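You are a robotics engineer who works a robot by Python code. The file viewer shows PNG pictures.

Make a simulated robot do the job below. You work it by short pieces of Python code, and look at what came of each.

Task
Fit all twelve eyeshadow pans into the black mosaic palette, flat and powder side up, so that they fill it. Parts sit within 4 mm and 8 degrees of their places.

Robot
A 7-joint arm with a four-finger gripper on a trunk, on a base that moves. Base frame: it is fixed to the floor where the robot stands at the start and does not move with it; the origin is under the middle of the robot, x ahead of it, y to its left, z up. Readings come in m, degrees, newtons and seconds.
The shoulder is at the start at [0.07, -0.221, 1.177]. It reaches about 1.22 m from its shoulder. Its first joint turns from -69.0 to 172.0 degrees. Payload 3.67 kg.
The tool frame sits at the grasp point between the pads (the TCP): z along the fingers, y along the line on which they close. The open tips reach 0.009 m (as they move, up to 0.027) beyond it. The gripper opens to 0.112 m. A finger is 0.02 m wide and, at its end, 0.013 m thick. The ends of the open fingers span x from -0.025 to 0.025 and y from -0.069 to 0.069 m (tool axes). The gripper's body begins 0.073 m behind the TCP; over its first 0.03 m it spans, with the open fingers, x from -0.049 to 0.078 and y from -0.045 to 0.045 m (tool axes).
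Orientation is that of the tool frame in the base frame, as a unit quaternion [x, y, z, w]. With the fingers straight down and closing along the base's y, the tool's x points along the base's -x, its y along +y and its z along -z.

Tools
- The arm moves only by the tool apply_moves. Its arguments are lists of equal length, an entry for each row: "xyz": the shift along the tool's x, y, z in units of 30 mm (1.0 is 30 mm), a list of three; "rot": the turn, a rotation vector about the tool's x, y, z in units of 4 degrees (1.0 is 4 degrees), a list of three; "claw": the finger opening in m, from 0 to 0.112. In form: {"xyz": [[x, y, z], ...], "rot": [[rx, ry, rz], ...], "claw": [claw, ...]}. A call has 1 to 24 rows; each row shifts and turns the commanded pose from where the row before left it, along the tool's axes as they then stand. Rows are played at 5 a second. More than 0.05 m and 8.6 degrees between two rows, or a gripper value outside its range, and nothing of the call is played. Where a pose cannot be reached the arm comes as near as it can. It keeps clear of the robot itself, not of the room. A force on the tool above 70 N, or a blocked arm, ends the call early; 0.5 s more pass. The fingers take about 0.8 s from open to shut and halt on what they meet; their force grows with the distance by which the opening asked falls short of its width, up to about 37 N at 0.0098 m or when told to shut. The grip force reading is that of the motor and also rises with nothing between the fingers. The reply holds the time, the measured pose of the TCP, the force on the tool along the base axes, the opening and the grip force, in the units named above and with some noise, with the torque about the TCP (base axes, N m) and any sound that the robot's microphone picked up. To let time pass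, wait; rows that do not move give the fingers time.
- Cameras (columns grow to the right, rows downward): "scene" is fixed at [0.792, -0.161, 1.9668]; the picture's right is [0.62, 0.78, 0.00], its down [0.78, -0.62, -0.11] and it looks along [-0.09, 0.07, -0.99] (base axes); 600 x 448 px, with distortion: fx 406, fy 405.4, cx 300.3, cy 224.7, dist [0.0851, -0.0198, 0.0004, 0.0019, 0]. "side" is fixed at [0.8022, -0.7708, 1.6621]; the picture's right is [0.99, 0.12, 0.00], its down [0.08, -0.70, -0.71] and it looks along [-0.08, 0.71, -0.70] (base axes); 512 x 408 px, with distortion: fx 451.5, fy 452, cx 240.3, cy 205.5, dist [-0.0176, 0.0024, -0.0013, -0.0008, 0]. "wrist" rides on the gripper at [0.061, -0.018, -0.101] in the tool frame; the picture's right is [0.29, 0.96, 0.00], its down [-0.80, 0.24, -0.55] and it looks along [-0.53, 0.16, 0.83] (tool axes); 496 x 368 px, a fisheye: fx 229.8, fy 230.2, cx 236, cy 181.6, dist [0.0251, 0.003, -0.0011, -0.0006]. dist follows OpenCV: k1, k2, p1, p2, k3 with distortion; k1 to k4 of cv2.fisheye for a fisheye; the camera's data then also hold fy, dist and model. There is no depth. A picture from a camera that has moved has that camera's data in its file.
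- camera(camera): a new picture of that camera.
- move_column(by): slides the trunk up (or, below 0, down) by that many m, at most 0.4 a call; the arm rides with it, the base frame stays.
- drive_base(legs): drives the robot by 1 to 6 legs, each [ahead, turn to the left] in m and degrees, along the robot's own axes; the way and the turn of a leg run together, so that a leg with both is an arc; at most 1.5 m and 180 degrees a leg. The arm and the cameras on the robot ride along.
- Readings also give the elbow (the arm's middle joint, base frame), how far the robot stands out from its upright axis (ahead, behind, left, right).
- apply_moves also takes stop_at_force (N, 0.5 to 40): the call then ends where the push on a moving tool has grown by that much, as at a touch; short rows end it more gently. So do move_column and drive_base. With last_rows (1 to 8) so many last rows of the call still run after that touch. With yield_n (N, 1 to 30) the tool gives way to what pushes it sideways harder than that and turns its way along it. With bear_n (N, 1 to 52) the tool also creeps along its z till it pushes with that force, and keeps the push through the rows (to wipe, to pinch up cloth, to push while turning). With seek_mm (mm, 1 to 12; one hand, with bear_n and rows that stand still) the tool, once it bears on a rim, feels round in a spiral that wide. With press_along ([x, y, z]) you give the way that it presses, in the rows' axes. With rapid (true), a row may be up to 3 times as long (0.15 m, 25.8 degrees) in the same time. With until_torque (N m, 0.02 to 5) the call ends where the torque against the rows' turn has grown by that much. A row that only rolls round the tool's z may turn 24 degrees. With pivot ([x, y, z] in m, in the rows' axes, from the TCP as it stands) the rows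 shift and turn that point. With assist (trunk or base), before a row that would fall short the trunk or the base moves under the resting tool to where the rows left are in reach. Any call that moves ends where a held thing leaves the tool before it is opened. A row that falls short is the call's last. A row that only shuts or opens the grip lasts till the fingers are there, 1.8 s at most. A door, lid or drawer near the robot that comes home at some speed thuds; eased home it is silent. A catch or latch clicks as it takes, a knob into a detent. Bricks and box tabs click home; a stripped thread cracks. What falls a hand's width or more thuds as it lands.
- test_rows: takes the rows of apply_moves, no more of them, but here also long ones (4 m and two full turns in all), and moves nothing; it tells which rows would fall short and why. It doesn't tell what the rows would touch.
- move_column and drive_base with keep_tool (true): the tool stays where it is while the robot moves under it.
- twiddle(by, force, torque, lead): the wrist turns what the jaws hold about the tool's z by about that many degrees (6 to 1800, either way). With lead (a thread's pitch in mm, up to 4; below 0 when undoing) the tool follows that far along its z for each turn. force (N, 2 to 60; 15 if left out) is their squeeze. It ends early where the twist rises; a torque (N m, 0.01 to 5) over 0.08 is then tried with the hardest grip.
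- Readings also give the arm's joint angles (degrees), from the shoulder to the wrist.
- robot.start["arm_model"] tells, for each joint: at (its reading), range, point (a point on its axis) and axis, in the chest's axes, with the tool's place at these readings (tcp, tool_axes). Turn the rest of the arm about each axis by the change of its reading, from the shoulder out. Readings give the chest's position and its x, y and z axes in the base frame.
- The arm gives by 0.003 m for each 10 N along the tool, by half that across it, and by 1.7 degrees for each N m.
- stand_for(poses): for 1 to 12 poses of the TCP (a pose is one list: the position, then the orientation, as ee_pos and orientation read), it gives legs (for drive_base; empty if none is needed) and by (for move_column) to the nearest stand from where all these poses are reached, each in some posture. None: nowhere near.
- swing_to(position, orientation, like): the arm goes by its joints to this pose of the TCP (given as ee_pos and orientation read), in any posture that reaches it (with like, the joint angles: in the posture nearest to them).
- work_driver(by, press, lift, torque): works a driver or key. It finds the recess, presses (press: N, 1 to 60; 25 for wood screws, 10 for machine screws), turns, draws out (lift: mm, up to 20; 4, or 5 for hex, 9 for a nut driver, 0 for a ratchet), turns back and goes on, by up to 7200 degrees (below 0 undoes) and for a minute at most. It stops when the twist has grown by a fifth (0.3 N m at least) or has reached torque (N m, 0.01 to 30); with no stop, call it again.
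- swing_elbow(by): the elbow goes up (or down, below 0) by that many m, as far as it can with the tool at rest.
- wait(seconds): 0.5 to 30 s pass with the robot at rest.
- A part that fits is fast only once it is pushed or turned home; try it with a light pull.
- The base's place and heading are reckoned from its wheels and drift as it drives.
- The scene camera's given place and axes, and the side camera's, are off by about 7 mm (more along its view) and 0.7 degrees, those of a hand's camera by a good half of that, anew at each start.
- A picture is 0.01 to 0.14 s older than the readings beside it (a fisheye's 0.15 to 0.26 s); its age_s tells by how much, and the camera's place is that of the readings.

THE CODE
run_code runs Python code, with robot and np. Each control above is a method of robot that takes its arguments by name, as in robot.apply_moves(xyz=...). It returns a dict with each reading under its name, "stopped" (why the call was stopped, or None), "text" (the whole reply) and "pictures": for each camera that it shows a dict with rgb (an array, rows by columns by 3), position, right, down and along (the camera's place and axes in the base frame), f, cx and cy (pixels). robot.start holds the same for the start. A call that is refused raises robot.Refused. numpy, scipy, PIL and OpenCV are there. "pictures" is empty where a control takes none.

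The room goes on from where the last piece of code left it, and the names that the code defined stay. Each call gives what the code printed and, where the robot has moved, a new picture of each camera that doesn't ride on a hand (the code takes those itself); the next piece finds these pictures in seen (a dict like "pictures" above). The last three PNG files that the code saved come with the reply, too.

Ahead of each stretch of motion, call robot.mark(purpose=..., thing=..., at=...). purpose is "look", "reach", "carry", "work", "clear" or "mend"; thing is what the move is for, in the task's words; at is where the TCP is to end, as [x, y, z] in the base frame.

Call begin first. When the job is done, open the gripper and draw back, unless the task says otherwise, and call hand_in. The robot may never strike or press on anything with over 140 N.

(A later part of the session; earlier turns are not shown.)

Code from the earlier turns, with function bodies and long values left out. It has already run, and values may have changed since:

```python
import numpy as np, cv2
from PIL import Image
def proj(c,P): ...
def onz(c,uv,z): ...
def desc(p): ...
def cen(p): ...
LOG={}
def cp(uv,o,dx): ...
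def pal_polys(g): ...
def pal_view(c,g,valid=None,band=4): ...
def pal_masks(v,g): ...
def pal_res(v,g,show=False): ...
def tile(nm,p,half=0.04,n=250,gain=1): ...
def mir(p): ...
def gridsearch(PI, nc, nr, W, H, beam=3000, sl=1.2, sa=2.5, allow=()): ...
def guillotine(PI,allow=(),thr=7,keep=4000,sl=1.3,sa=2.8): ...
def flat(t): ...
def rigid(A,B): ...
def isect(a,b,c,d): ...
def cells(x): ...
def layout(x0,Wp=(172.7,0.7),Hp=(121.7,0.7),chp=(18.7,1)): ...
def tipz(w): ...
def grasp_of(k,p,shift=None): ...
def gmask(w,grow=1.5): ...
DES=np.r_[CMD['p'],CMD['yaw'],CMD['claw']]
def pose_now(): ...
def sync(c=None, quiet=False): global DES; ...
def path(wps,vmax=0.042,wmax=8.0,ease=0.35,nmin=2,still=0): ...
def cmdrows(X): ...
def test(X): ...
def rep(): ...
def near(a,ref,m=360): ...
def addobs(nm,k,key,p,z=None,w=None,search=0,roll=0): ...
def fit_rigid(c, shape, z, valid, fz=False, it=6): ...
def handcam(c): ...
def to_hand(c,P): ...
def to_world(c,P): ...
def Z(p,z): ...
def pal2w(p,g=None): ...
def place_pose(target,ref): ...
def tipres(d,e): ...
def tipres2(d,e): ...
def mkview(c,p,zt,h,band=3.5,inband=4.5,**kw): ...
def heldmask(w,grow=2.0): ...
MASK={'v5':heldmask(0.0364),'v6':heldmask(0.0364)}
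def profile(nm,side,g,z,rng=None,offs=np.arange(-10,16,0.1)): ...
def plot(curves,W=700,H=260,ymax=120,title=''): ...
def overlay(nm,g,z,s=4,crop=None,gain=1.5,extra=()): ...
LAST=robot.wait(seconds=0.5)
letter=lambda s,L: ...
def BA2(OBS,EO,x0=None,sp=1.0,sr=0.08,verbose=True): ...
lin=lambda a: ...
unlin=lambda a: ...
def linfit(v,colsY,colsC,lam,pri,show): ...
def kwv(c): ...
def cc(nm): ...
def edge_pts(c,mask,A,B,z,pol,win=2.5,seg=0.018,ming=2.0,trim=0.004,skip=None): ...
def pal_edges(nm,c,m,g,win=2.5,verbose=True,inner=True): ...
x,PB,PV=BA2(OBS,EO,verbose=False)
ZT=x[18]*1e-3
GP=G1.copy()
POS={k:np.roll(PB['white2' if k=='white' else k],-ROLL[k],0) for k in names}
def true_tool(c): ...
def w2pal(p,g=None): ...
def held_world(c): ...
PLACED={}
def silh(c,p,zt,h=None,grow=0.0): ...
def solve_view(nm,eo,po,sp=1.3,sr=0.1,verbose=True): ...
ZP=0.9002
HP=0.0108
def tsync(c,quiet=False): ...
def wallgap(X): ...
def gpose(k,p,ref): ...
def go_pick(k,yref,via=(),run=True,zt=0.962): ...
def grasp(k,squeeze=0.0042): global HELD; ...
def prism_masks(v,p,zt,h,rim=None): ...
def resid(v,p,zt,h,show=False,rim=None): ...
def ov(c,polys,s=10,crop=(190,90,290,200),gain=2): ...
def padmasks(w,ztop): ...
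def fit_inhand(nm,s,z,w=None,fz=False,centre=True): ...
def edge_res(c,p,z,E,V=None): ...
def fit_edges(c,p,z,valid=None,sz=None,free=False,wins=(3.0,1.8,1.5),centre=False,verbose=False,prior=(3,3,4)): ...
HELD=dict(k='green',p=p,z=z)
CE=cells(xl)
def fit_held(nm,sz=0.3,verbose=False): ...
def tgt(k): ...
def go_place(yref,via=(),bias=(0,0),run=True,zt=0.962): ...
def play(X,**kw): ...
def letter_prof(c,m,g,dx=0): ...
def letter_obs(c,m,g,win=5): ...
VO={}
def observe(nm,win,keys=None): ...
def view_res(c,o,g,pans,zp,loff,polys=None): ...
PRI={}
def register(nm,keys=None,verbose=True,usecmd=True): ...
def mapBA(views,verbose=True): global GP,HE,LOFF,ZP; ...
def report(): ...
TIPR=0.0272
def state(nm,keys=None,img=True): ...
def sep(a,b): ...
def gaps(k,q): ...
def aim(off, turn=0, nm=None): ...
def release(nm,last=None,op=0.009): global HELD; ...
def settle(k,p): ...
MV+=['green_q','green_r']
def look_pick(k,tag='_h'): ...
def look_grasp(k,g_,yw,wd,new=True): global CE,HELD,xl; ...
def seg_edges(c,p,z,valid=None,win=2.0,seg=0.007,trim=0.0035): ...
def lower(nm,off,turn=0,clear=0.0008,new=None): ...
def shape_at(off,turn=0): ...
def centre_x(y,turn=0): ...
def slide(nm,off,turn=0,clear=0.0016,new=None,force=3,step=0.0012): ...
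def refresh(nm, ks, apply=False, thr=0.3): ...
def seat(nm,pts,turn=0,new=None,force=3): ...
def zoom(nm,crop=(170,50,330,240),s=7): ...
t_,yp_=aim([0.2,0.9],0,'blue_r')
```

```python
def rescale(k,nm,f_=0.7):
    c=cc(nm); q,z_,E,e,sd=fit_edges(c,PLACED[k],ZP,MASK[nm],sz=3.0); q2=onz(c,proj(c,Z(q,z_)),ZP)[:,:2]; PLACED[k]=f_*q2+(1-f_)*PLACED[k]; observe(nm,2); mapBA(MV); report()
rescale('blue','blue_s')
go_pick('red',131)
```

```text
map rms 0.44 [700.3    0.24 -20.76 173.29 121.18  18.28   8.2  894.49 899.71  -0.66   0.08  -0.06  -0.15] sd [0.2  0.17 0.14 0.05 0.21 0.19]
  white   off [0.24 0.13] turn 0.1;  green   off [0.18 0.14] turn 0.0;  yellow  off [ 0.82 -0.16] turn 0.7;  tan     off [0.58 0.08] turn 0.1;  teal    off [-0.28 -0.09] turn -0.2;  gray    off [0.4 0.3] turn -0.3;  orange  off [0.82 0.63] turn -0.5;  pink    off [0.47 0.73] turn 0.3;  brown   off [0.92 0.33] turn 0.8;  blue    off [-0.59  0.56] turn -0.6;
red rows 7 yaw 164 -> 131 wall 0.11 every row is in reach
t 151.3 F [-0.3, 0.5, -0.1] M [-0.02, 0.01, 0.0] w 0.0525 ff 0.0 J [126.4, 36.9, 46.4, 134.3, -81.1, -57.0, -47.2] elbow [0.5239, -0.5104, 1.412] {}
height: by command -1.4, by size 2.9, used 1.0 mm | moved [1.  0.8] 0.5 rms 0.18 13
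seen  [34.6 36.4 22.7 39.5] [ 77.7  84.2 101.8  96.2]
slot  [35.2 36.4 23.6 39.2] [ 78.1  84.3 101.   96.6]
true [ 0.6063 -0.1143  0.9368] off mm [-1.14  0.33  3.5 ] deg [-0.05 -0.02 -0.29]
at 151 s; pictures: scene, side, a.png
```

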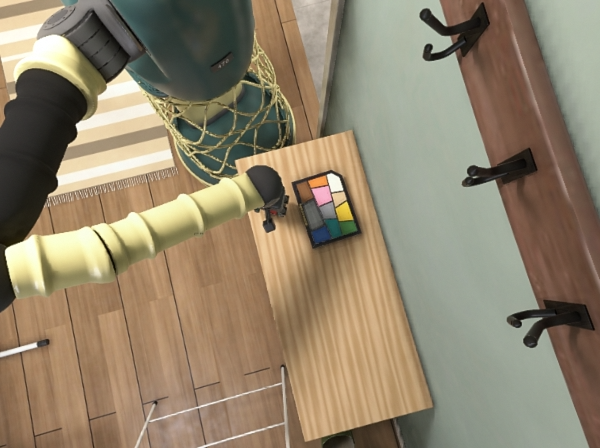

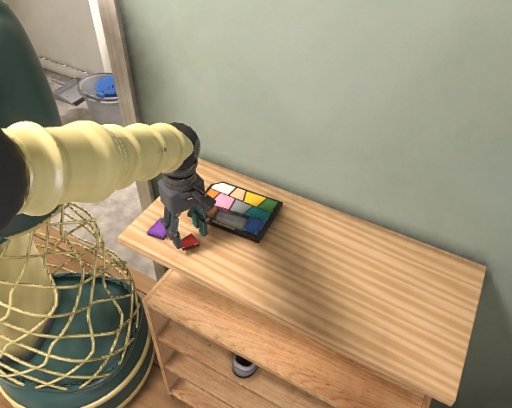

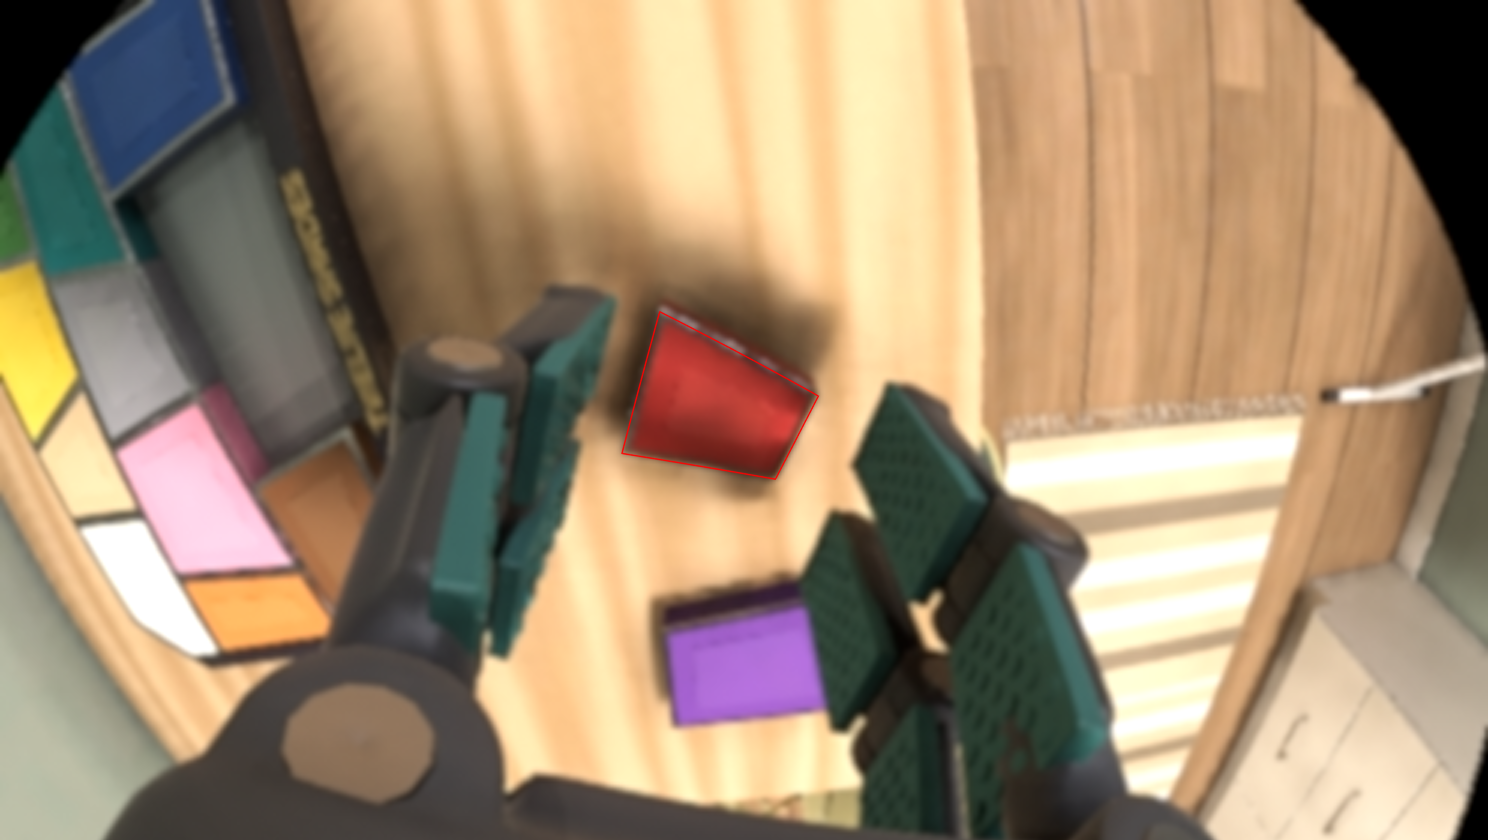

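```python
nm='red_h'; c_old=cc(nm); uv=proj(c_old,Z(POS['red'],ZT))
MASK[nm]=gmask(LOG[nm]['read']['gripper_width'],1.0); PRI[nm]=PV[nm].copy(); register(nm); c=cc(nm); print(true_tool(c)[0],true_tool(c_old)[0])
q=onz(c,uv,ZT)[:,:2]; print(desc(q),desc(CE['red']*1e-3))
Image.fromarray(overlay(nm,GP,GP[7]*1e-3,5,(0,0,290,240),extra=[(p,ZP) for p in PLACED.values()]+[(q,ZT)])).save('a.png')
```

```text
red_h shift [-1.17 -1.94  1.17] turn [ 0.03 -0.08  0.02] sd [0.31 0.27 0.34] rms 0.63 {'4o': 1} let 1 {'white': 13, 'green': 2, 'yellow': 10, 'tan': 11, 'teal': 11, 'gray': 13, 'orange': 7, 'pink': 13, 'brown': 4, 'blue': 9}
[ 0.60463607 -0.11571859  0.93683701] [ 0.60627175 -0.11429208  0.93677435]
(array([34.6, 36.4, 22.7, 39.5]), array([ 77.8,  84.2, 101.9,  96.1])) (array([35.2, 36.4, 23.6, 39.2]), array([ 78.1,  84.3, 101. ,  96.6]))
at 151 s; pictures: a.png
```

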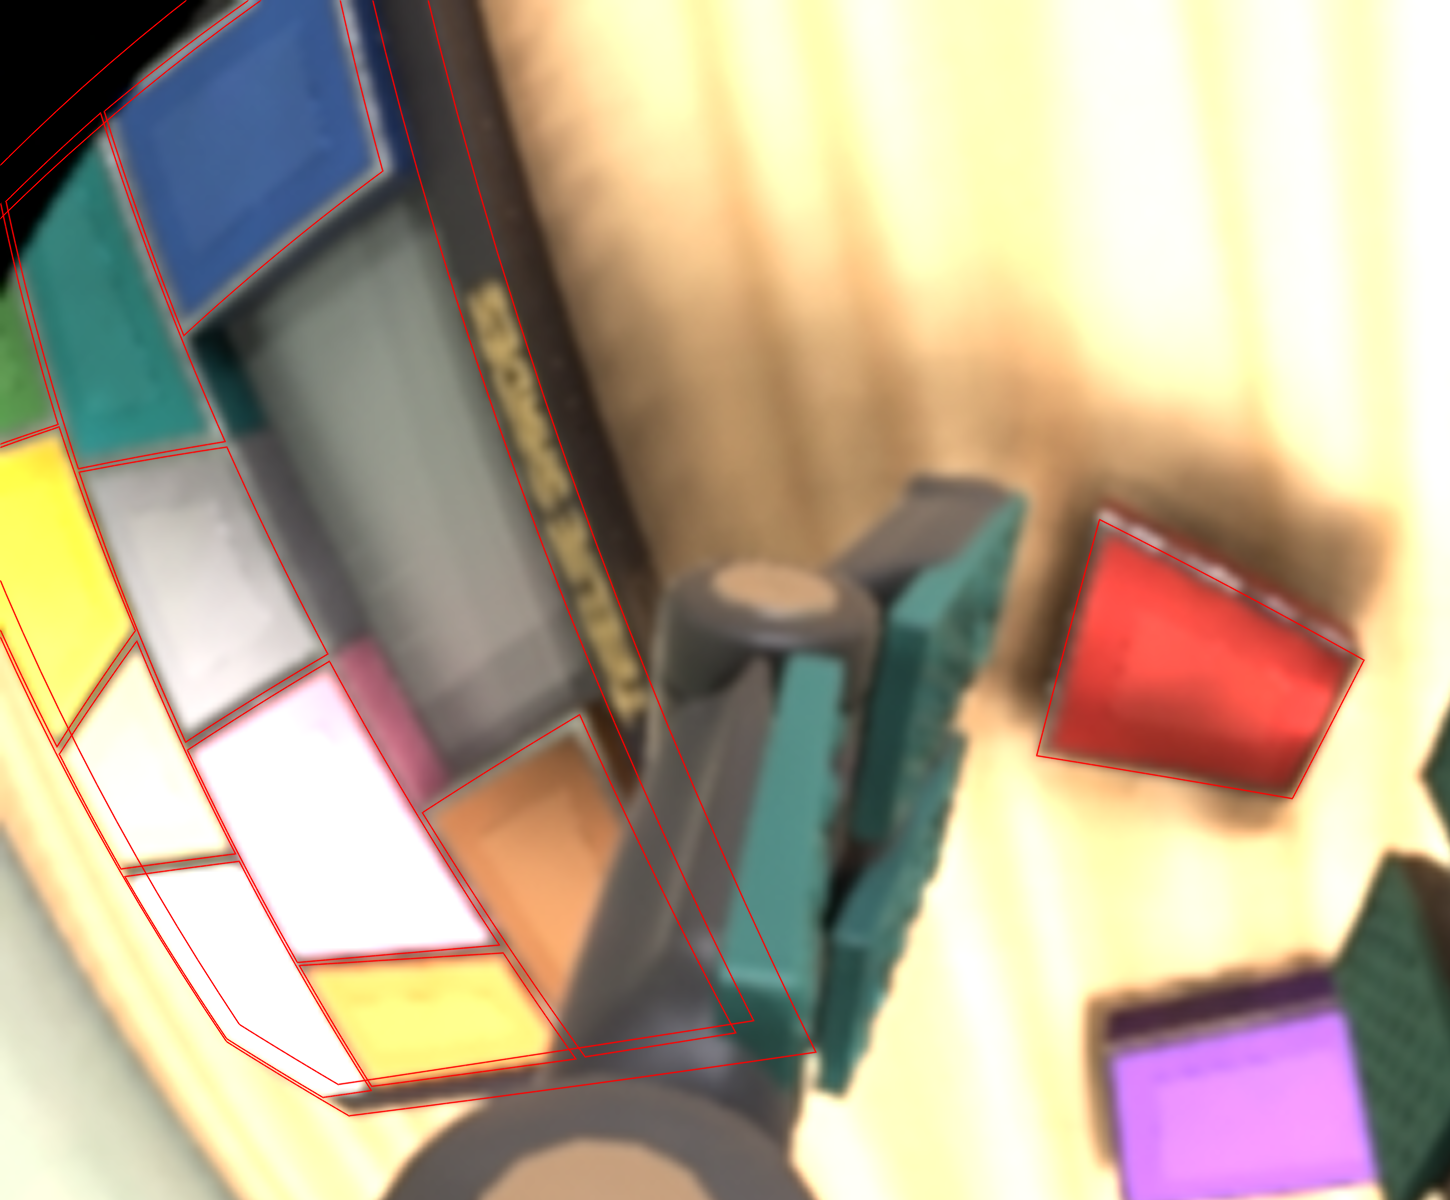

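```python
e_=q[0]-q[3]; e_/=np.linalg.norm(e_); n_=np.array([e_[1],-e_[0]]); print(n_@(q[0]-cen(q))>0)
q[0]+=n_*0.0006; q[3]+=n_*0.0006; POS['red']=q; tsync(cc('red_h')); print(desc(q))
GZ=0.0239
grasp('red'); print(TIPR+HELD['z'], LAST['finger_force']); X=go_place(165,bias=(3,-1),run=False)
```

```text
True
true [ 0.6046 -0.1157  0.9368] off mm [-2.77 -1.09  3.56] deg [-0.06 -0.11 -0.27]
(array([35.2, 36.4, 23.3, 39.5]), array([ 78.,  84., 102.,  96.]))
t 153.3 F [-0.5, 0.3, 1.4] M [0.0, 0.02, 0.0] w 0.0389 ff 13.4 J [124.5, 36.5, 45.4, 134.0, -83.6, -56.1, -46.2] elbow [0.5327, -0.5098, 1.402] {}
width seen 38.7 read 38.9
held: moved mm [ 1.12 -0.13] deg 0.00 top -24.5 rms 0.74 sd [0.21 0.11 0.54 0.42] 14
depth 2.7 y [-19.4 -19.4  16.7  19.2]
layout rms 0.37 [173.34 121.12  18.06   0.65   0.79  86.85  76.6   32.34  48.44  58.31  84.51 142.95  53.26  95.57 132.95  30.44  75.06 125.33  24.55  78.97 115.14  51.26
  87.83 132.76  58.63  83.03 138.16]
0.002657027182734053 13.4
red rows 7 yaw 131 -> 165 wall 0.122 every row is in reach
at 153 s; pictures: scene, side, b.png
```

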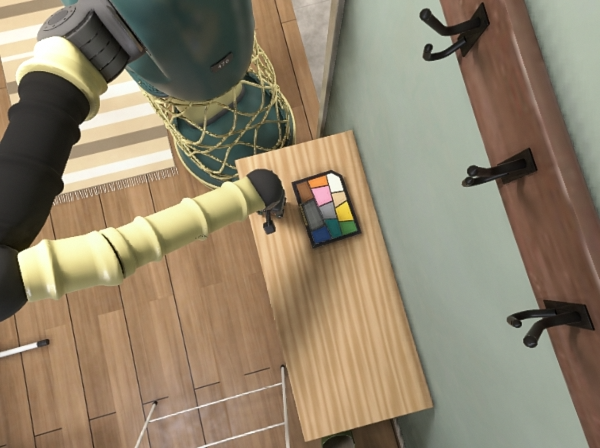

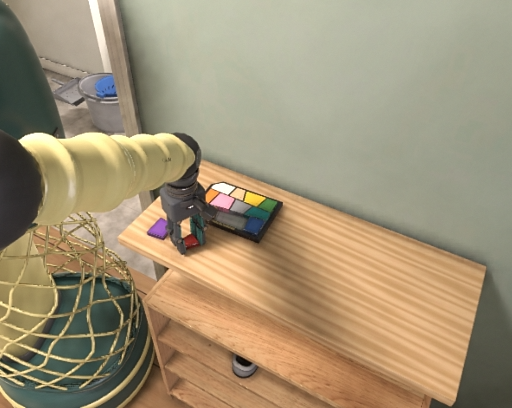

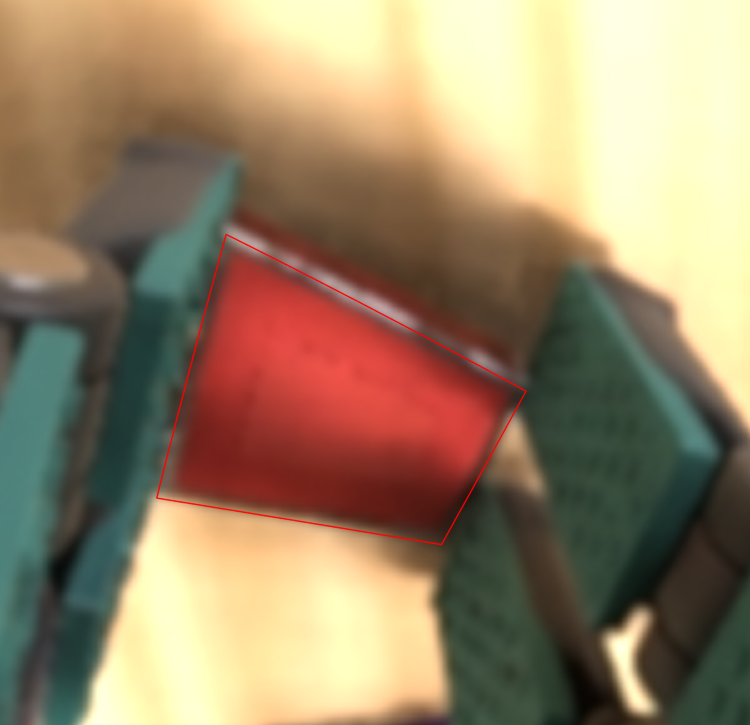

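```python
X=go_place(165,bias=(2.5,-0.5),run=False); print(np.c_[w2pal(X[:,:2]),(X[:,2]+HELD['z']-HP-ZP)*1000].round(1))
assert all((X[i,2]+HELD['z']-HP-ZP)>0.004 for i in range(len(X)) if w2pal(X[i,:2])[1]>-45)
go_place(165,bias=(2.5,-0.5)); state('red_p'); zoom('red_p',(150,40,340,240))
```

```text
red rows 7 yaw 131 -> 165 wall 0.121 every row is in reach
[[ 41.4 -78.6   0.2]
 [ 49.4 -54.9  23.7]
 [ 57.5 -30.8  31.2]
 [ 65.7  -6.5  26. ]
 [ 71.8  11.4  15.5]
 [ 74.1  18.4   5.5]
 [ 74.1  18.4   5.5]]
red rows 7 yaw 131 -> 165 wall 0.121 every row is in reach
t 154.9 F [-1.0, -0.2, 0.1] M [0.01, 0.05, -0.03] w 0.0389 ff 13.4 J [120.1, 28.5, 53.9, 122.5, -76.4, -59.6, -82.4] elbow [0.5774, -0.4464, 1.3937] {}
held: moved mm [-0.16  0.09] deg 0.19 top -24.5 rms 0.62 sd [0.16 0.07 0.42 0.26] 14
red_p shift [-0.15 -2.45  3.33] turn [-0.03  0.12 -0.18] sd [0.2  0.22 0.12] rms 0.80 {'0o': 5, '1o': 1, '2o': 5, '3o': 1, '4o': 2} let 1 {'white': 7, 'green': 3, 'yellow': 14, 'tan': 11, 'teal': 9, 'gray': 5, 'brown': 7, 'blue': 9}
true [ 0.6738 -0.0357  0.9419] off mm [-2.59 -1.97  4.89] deg [ 0.28  0.24 -0.7 ]
red off [ 3.06 -1.23] turn -0.52 bottom over floor 17.7 tips over pans 15.0 gaps {'F': -0.7, 'gray': 3.2, 'pink': 3.3, 'brown': 2.8}
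at 155 s; pictures: scene, side, a.png
```

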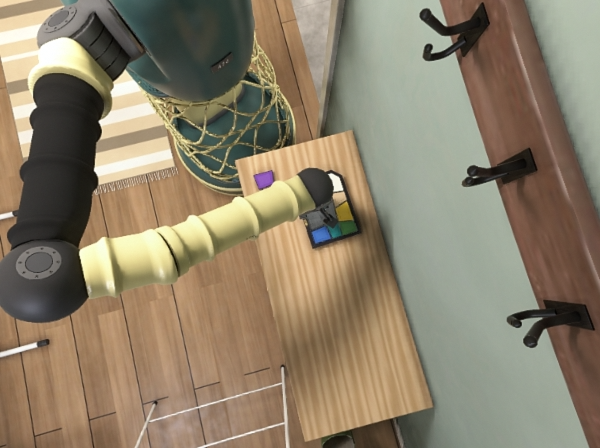

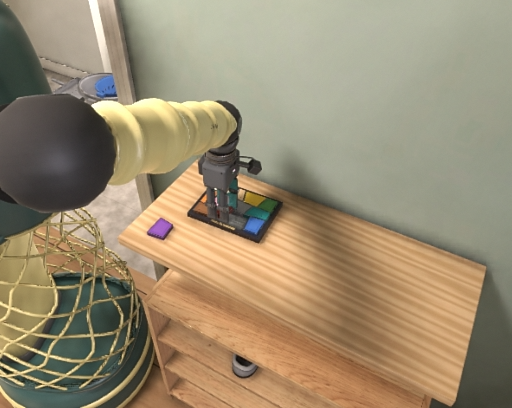

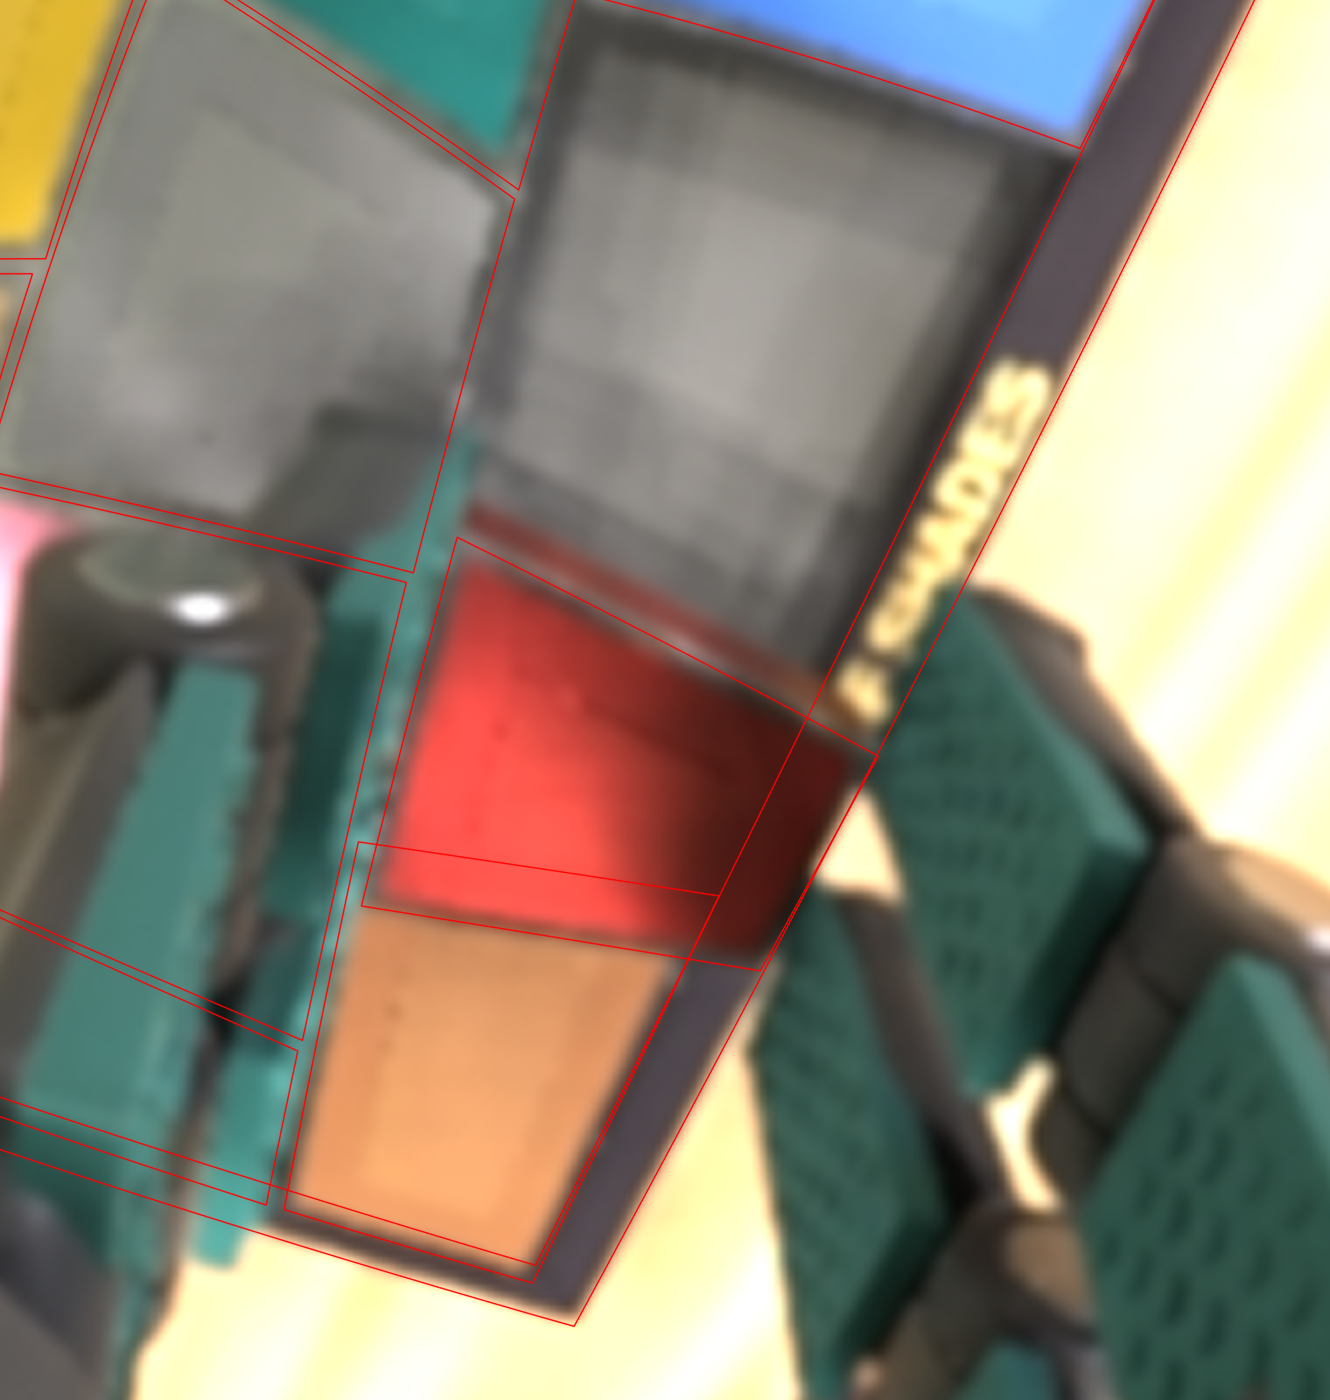

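```python
refresh('red_p',['teal'],apply=True); refresh('red_p',['blue','brown']); MV.append('red_p'); mapBA(MV); report(); state('red_p',img=False)
for o in ([2.5,-0.5],[2,0.8],[0,0.8],[-1.5,0.6]): print(o,gaps('red',shape_at(o)))
lower('red_p',[2.3,-0.7],0,clear=0.0062); zoom('red_q',(150,40,340,240))
```

```text
red_p shift [-0.2  -2.37  3.35] turn [-0.05  0.1  -0.17] sd [0.2  0.22 0.12] rms 0.63 {'0o': 5, '1o': 1, '2o': 5, '3o': 1, '4o': 2} let 1 {'white': 7, 'green': 3, 'yellow': 14, 'tan': 11, 'gray': 5, 'brown': 7, 'blue': 9}
  teal moved [0.14 1.02] 0.39 deg rms 0.29 n 12 edges [0, 1, 2] sd [0.13 0.08 0.34]
red_p shift [-0.35 -2.38  3.23] turn [-0.03  0.05 -0.21] sd [0.21 0.22 0.14] rms 0.43 {'0o': 5, '1o': 1, '2o': 5, '3o': 1, '4o': 2} let 1 {'white': 7, 'green': 3, 'yellow': 14, 'tan': 11, 'teal': 9, 'gray': 4}
  blue moved [-0.    0.07] -0.25 deg rms 0.49 n 13 edges [0, 1, 2, 3] sd [0.06 0.06 0.29]
  brown moved [0.42 0.62] 0.16 deg rms 0.34 n 9 edges [1, 2] sd [0.14 0.08 0.32]
map rms 0.44 [700.3    0.23 -20.74 173.32 121.22  18.27   8.21 894.43 899.69  -0.69   0.07  -0.06  -0.15] sd [0.2  0.16 0.14 0.05 0.2  0.19]
  white   off [0.25 0.16] turn 0.1;  green   off [0.18 0.12] turn -0.0;  yellow  off [ 0.81 -0.17] turn 0.7;  tan     off [0.57 0.08] turn 0.1;  teal    off [-0.13  0.97] turn 0.2;  gray    off [0.4  0.33] turn -0.3;  orange  off [0.83 0.68] turn -0.5;  pink    off [0.47 0.79] turn 0.3;  brown   off [0.97 0.62] turn 0.7;  blue    off [-0.54  0.63] turn -0.6;
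held: moved mm [0.03 0.02] deg 0.01 top -24.5 rms 0.62 sd [0.16 0.07 0.42 0.26] 14
red_p shift [-0.17 -2.27  3.33] turn [-0.06  0.09 -0.14] sd [0.19 0.2  0.12] rms 0.50 {'0o': 5, '1o': 1, '2o': 5, '3o': 1, '4o': 2} let 1 {'white': 7, 'green': 3, 'yellow': 14, 'tan': 11, 'teal': 9, 'gray': 5, 'brown': 7, 'blue': 9}
true [ 0.6739 -0.0356  0.9419] off mm [-2.51 -1.91  4.87] deg [ 0.25  0.22 -0.66]
red off [ 3.08 -1.17] turn -0.48 bottom over floor 17.7 tips over pans 15.0 gaps {'F': -0.6, 'gray': 3.2, 'pink': 3.4, 'brown': 2.8}
[2.5, -0.5] {'F': 0.2, 'gray': 2.3, 'pink': 2.8, 'brown': 2.5}
[2, 0.8] {'F': 1.5, 'gray': 1.0, 'pink': 1.4, 'brown': 2.3}
[0, 0.8] {'F': 1.5, 'gray': 0.8, 'pink': 1.2, 'brown': 0.3}
[-1.5, 0.6] {'F': 1.3, 'gray': 0.9, 'pink': 1.3, 'brown': -1.2}
t 156.6 F [0.0, 0.4, -0.5] M [-0.01, 0.03, 0.03] w 0.0389 ff 13.7 J [119.1, 28.4, 53.8, 122.4, -77.6, -59.2, -82.2] elbow [0.5841, -0.4425, 1.3875] {}
held: moved mm [ 0.   -0.01] deg 0.06 top -24.5 rms 0.46 sd [0.15 0.08 0.4  0.26] 14
red_q shift [-0.2  -1.43  1.76] turn [0.11 0.04 0.15] sd [0.17 0.18 0.11] rms 0.51 {'0o': 5, '1o': 1, '2o': 5, '4o': 2} let 1 {'white': 7, 'green': 2, 'yellow': 13, 'tan': 11, 'teal': 9, 'gray': 5, 'pink': 1, 'brown': 8, 'blue': 9}
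true [ 0.6742 -0.0338  0.9311] off mm [-1.64 -0.82  2.91] deg [ 0.38  0.07 -0.38]
red off [2.77 0.71] turn 0.34 bottom over floor 7.0 tips over pans 4.2 gaps {'F': 1.4, 'gray': 1.1, 'pink': 1.6, 'brown': 3.1}
at 157 s; pictures: scene, side, a.png
```

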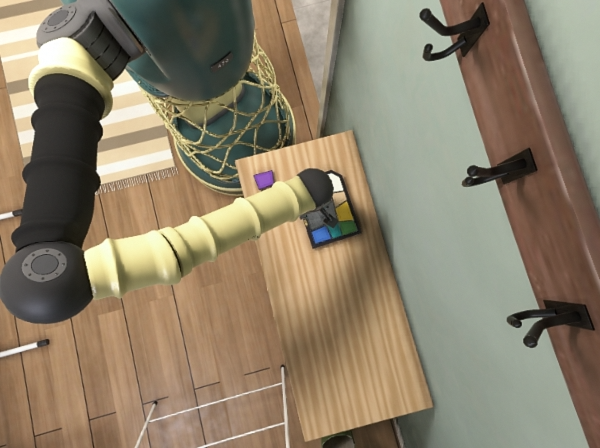

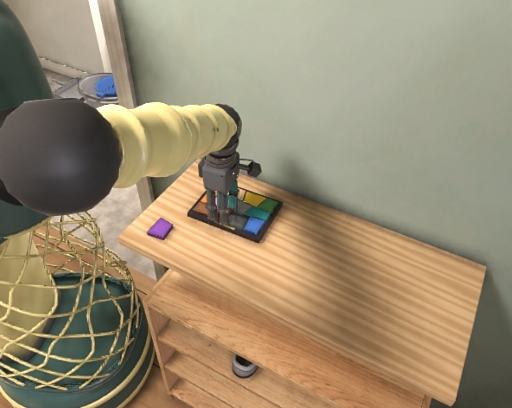

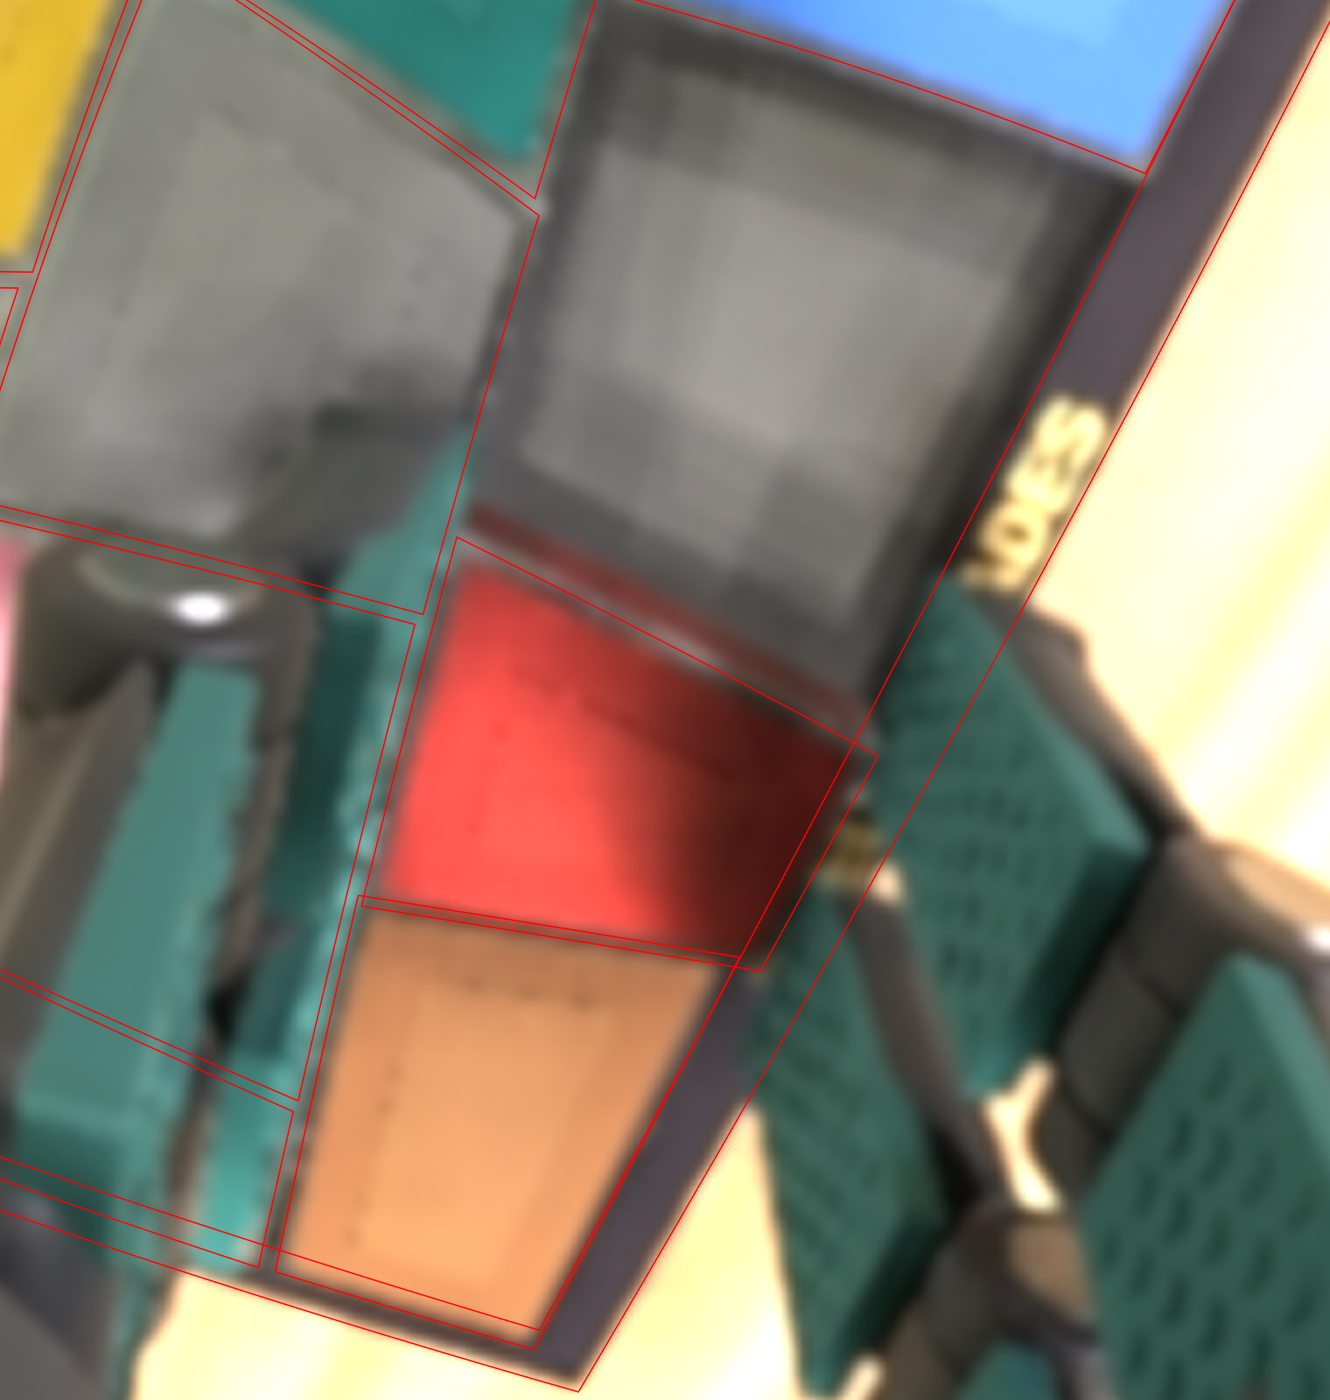

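```python
MV.append('red_q'); seat('red_q',[(2.2,0.9,3.4),(1.4,0.9,2.6),(0.4,0.9,2.4),(-0.6,0.8,2.4),(-1.6,0.8,2.4)]); refresh('red_r',['brown']); zoom('red_r',(150,40,340,240))
```

```text
t 158.0 F [-1.0, 0.5, 0.2] M [0.01, -0.01, 0.0] w 0.0389 ff 13.4 J [119.2, 28.1, 53.6, 122.9, -77.9, -58.9, -81.5] elbow [0.5865, -0.4393, 1.3902] {}
held: moved mm [ 0. -0.] deg 0.03 top -24.5 rms 0.43 sd [0.15 0.08 0.42 0.26] 14
red_r shift [ 1.04 -2.37  0.07] turn [0.11 0.02 0.14] sd [0.18 0.19 0.12] rms 0.55 {'0o': 5, '2o': 5, '4o': 2} let 1 {'white': 7, 'yellow': 12, 'tan': 11, 'teal': 7, 'gray': 4, 'pink': 1, 'brown': 8, 'blue': 8}
true [ 0.6705 -0.0328  0.929 ] off mm [-1.37 -1.43  2.6 ] deg [0.32 0.01 0.01]
red off [-1.09  0.31] turn 0.42 bottom over floor 4.8 tips over pans 2.1 gaps {'F': 1.1, 'gray': 1.1, 'pink': 1.6, 'brown': -0.8}
red_r shift [ 0.97 -2.32 -0.01] turn [0.1  0.02 0.07] sd [0.19 0.2  0.12] rms 0.56 {'0o': 5, '2o': 5, '4o': 2} let 1 {'white': 7, 'yellow': 12, 'tan': 11, 'teal': 7, 'gray': 5, 'pink': 1, 'blue': 8}
  brown moved [-0.34  0.25] -0.09 deg rms 0.33 n 11 edges [0, 1, 2] sd [0.13 0.07 0.24]
at 158 s; pictures: scene, side, a.png
```

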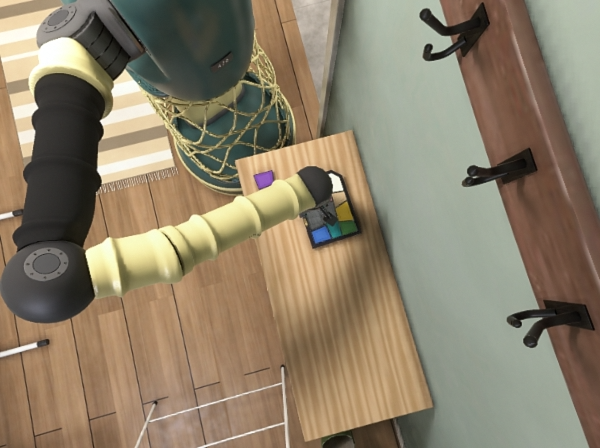

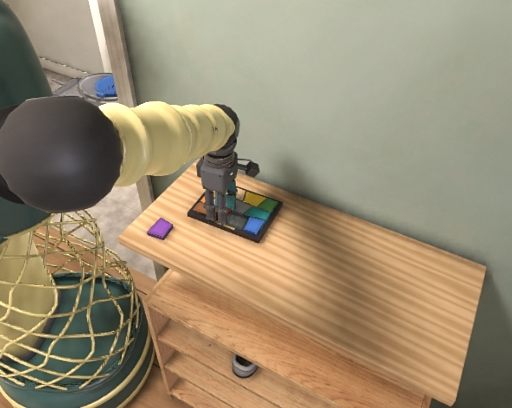

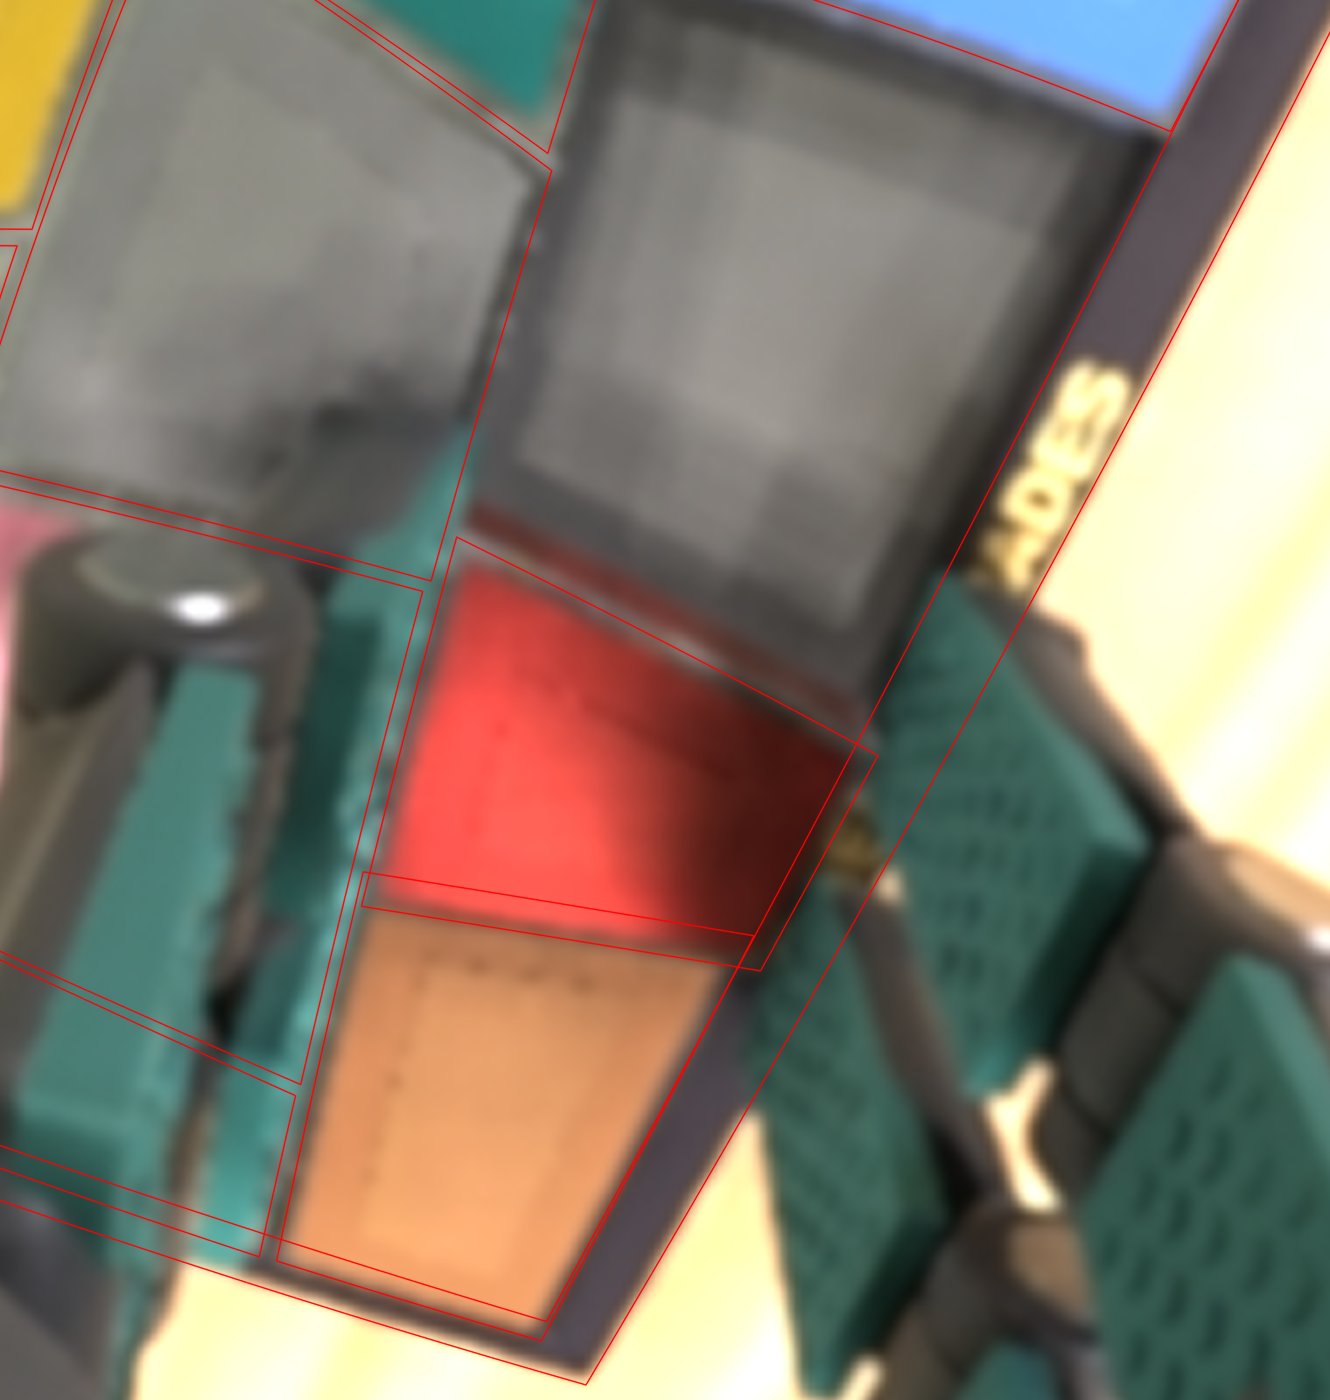

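```python
t_,yp_=aim([-1.9,0.6],0,'red_r'); print((t_-DES[:2])*1000, yp_-DES[3])
for n in VO: VO[n]['pans'].pop('brown',None)
release('red_r',last=[*t_,DES[2]-0.0004,yp_]); refresh('red_s',['brown'],apply=True,thr=0.1); report(); zoom('red_s',(150,40,340,240))
```

```text
[-0.64991306  0.55160305] -0.4195002183475083
t 159.5 F [0.6, -0.1, -1.8] M [-0.02, 0.02, -0.02] w 0.0478 ff 0.0 J [119.2, 28.0, 53.5, 122.9, -78.0, -58.7, -80.9] elbow [0.5865, -0.4393, 1.3902] {}
red_s shift [-0.4  -0.94  1.39] turn [0.11 0.01 0.15] sd [0.17 0.18 0.11] rms 0.71 {'0o': 5, '2o': 5, '3o': 1, '4o': 2} let 0 {'white': 7, 'yellow': 12, 'tan': 11, 'teal': 7, 'gray': 5, 'orange': 1, 'brown': 14, 'blue': 8}
red top height off seat -1.0 (sd 0.9) rms 0.39 13
  moved on release [-1.08  0.46] -0.09 deg rms 0.49
map rms 0.44 [700.33   0.2  -20.73 173.31 121.21  18.26   8.22 894.41 899.69  -0.69   0.08  -0.06  -0.16] sd [0.19 0.16 0.14 0.05 0.2  0.19]
  white   off [0.26 0.19] turn 0.1;  green   off [0.17 0.13] turn -0.0;  yellow  off [ 0.82 -0.15] turn 0.7;  tan     off [0.58 0.12] turn 0.1;  teal    off [-0.22  0.99] turn 0.2;  gray    off [0.35 0.4 ] turn -0.3;  orange  off [0.82 0.71] turn -0.5;  pink    off [0.45 0.81] turn 0.4;  brown   off [-0.13  0.68] turn -0.1;  blue    off [-0.64  0.64] turn -0.9;  red     off [-3.11  1.13] turn -0.1;
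{'F': 1.8, 'gray': 0.4, 'pink': 0.6, 'brown': -1.6}
true [ 0.6696 -0.032   0.9284] off mm [-1.54 -1.25  2.46] deg [ 0.38 -0.   -0.21]
red_s shift [-0.41 -0.82  1.4 ] turn [0.05 0.02 0.1 ] sd [0.17 0.18 0.11] rms 0.46 {'0o': 5, '2o': 5, '3o': 1, '4o': 2} let 0 {'white': 7, 'yellow': 12, 'tan': 11, 'teal': 7, 'gray': 5, 'orange': 2, 'blue': 8, 'red': 8}
  brown moved [-0.01  0.01] -0.06 deg rms 0.58 n 20 edges [0, 1, 2, 3] sd [0.09 0.06 0.21]
  white   off [0.26 0.19] turn 0.1;  green   off [0.17 0.13] turn -0.0;  yellow  off [ 0.82 -0.15] turn 0.7;  tan     off [0.58 0.12] turn 0.1;  teal    off [-0.22  0.99] turn 0.2;  gray    off [0.35 0.4 ] turn -0.3;  orange  off [0.82 0.71] turn -0.5;  pink    off [0.45 0.81] turn 0.4;  brown   off [-0.13  0.68] turn -0.1;  blue    off [-0.64  0.64] turn -0.9;  red     off [-3.11  1.13] turn -0.1;
at 160 s; pictures: scene, side, a.png
```

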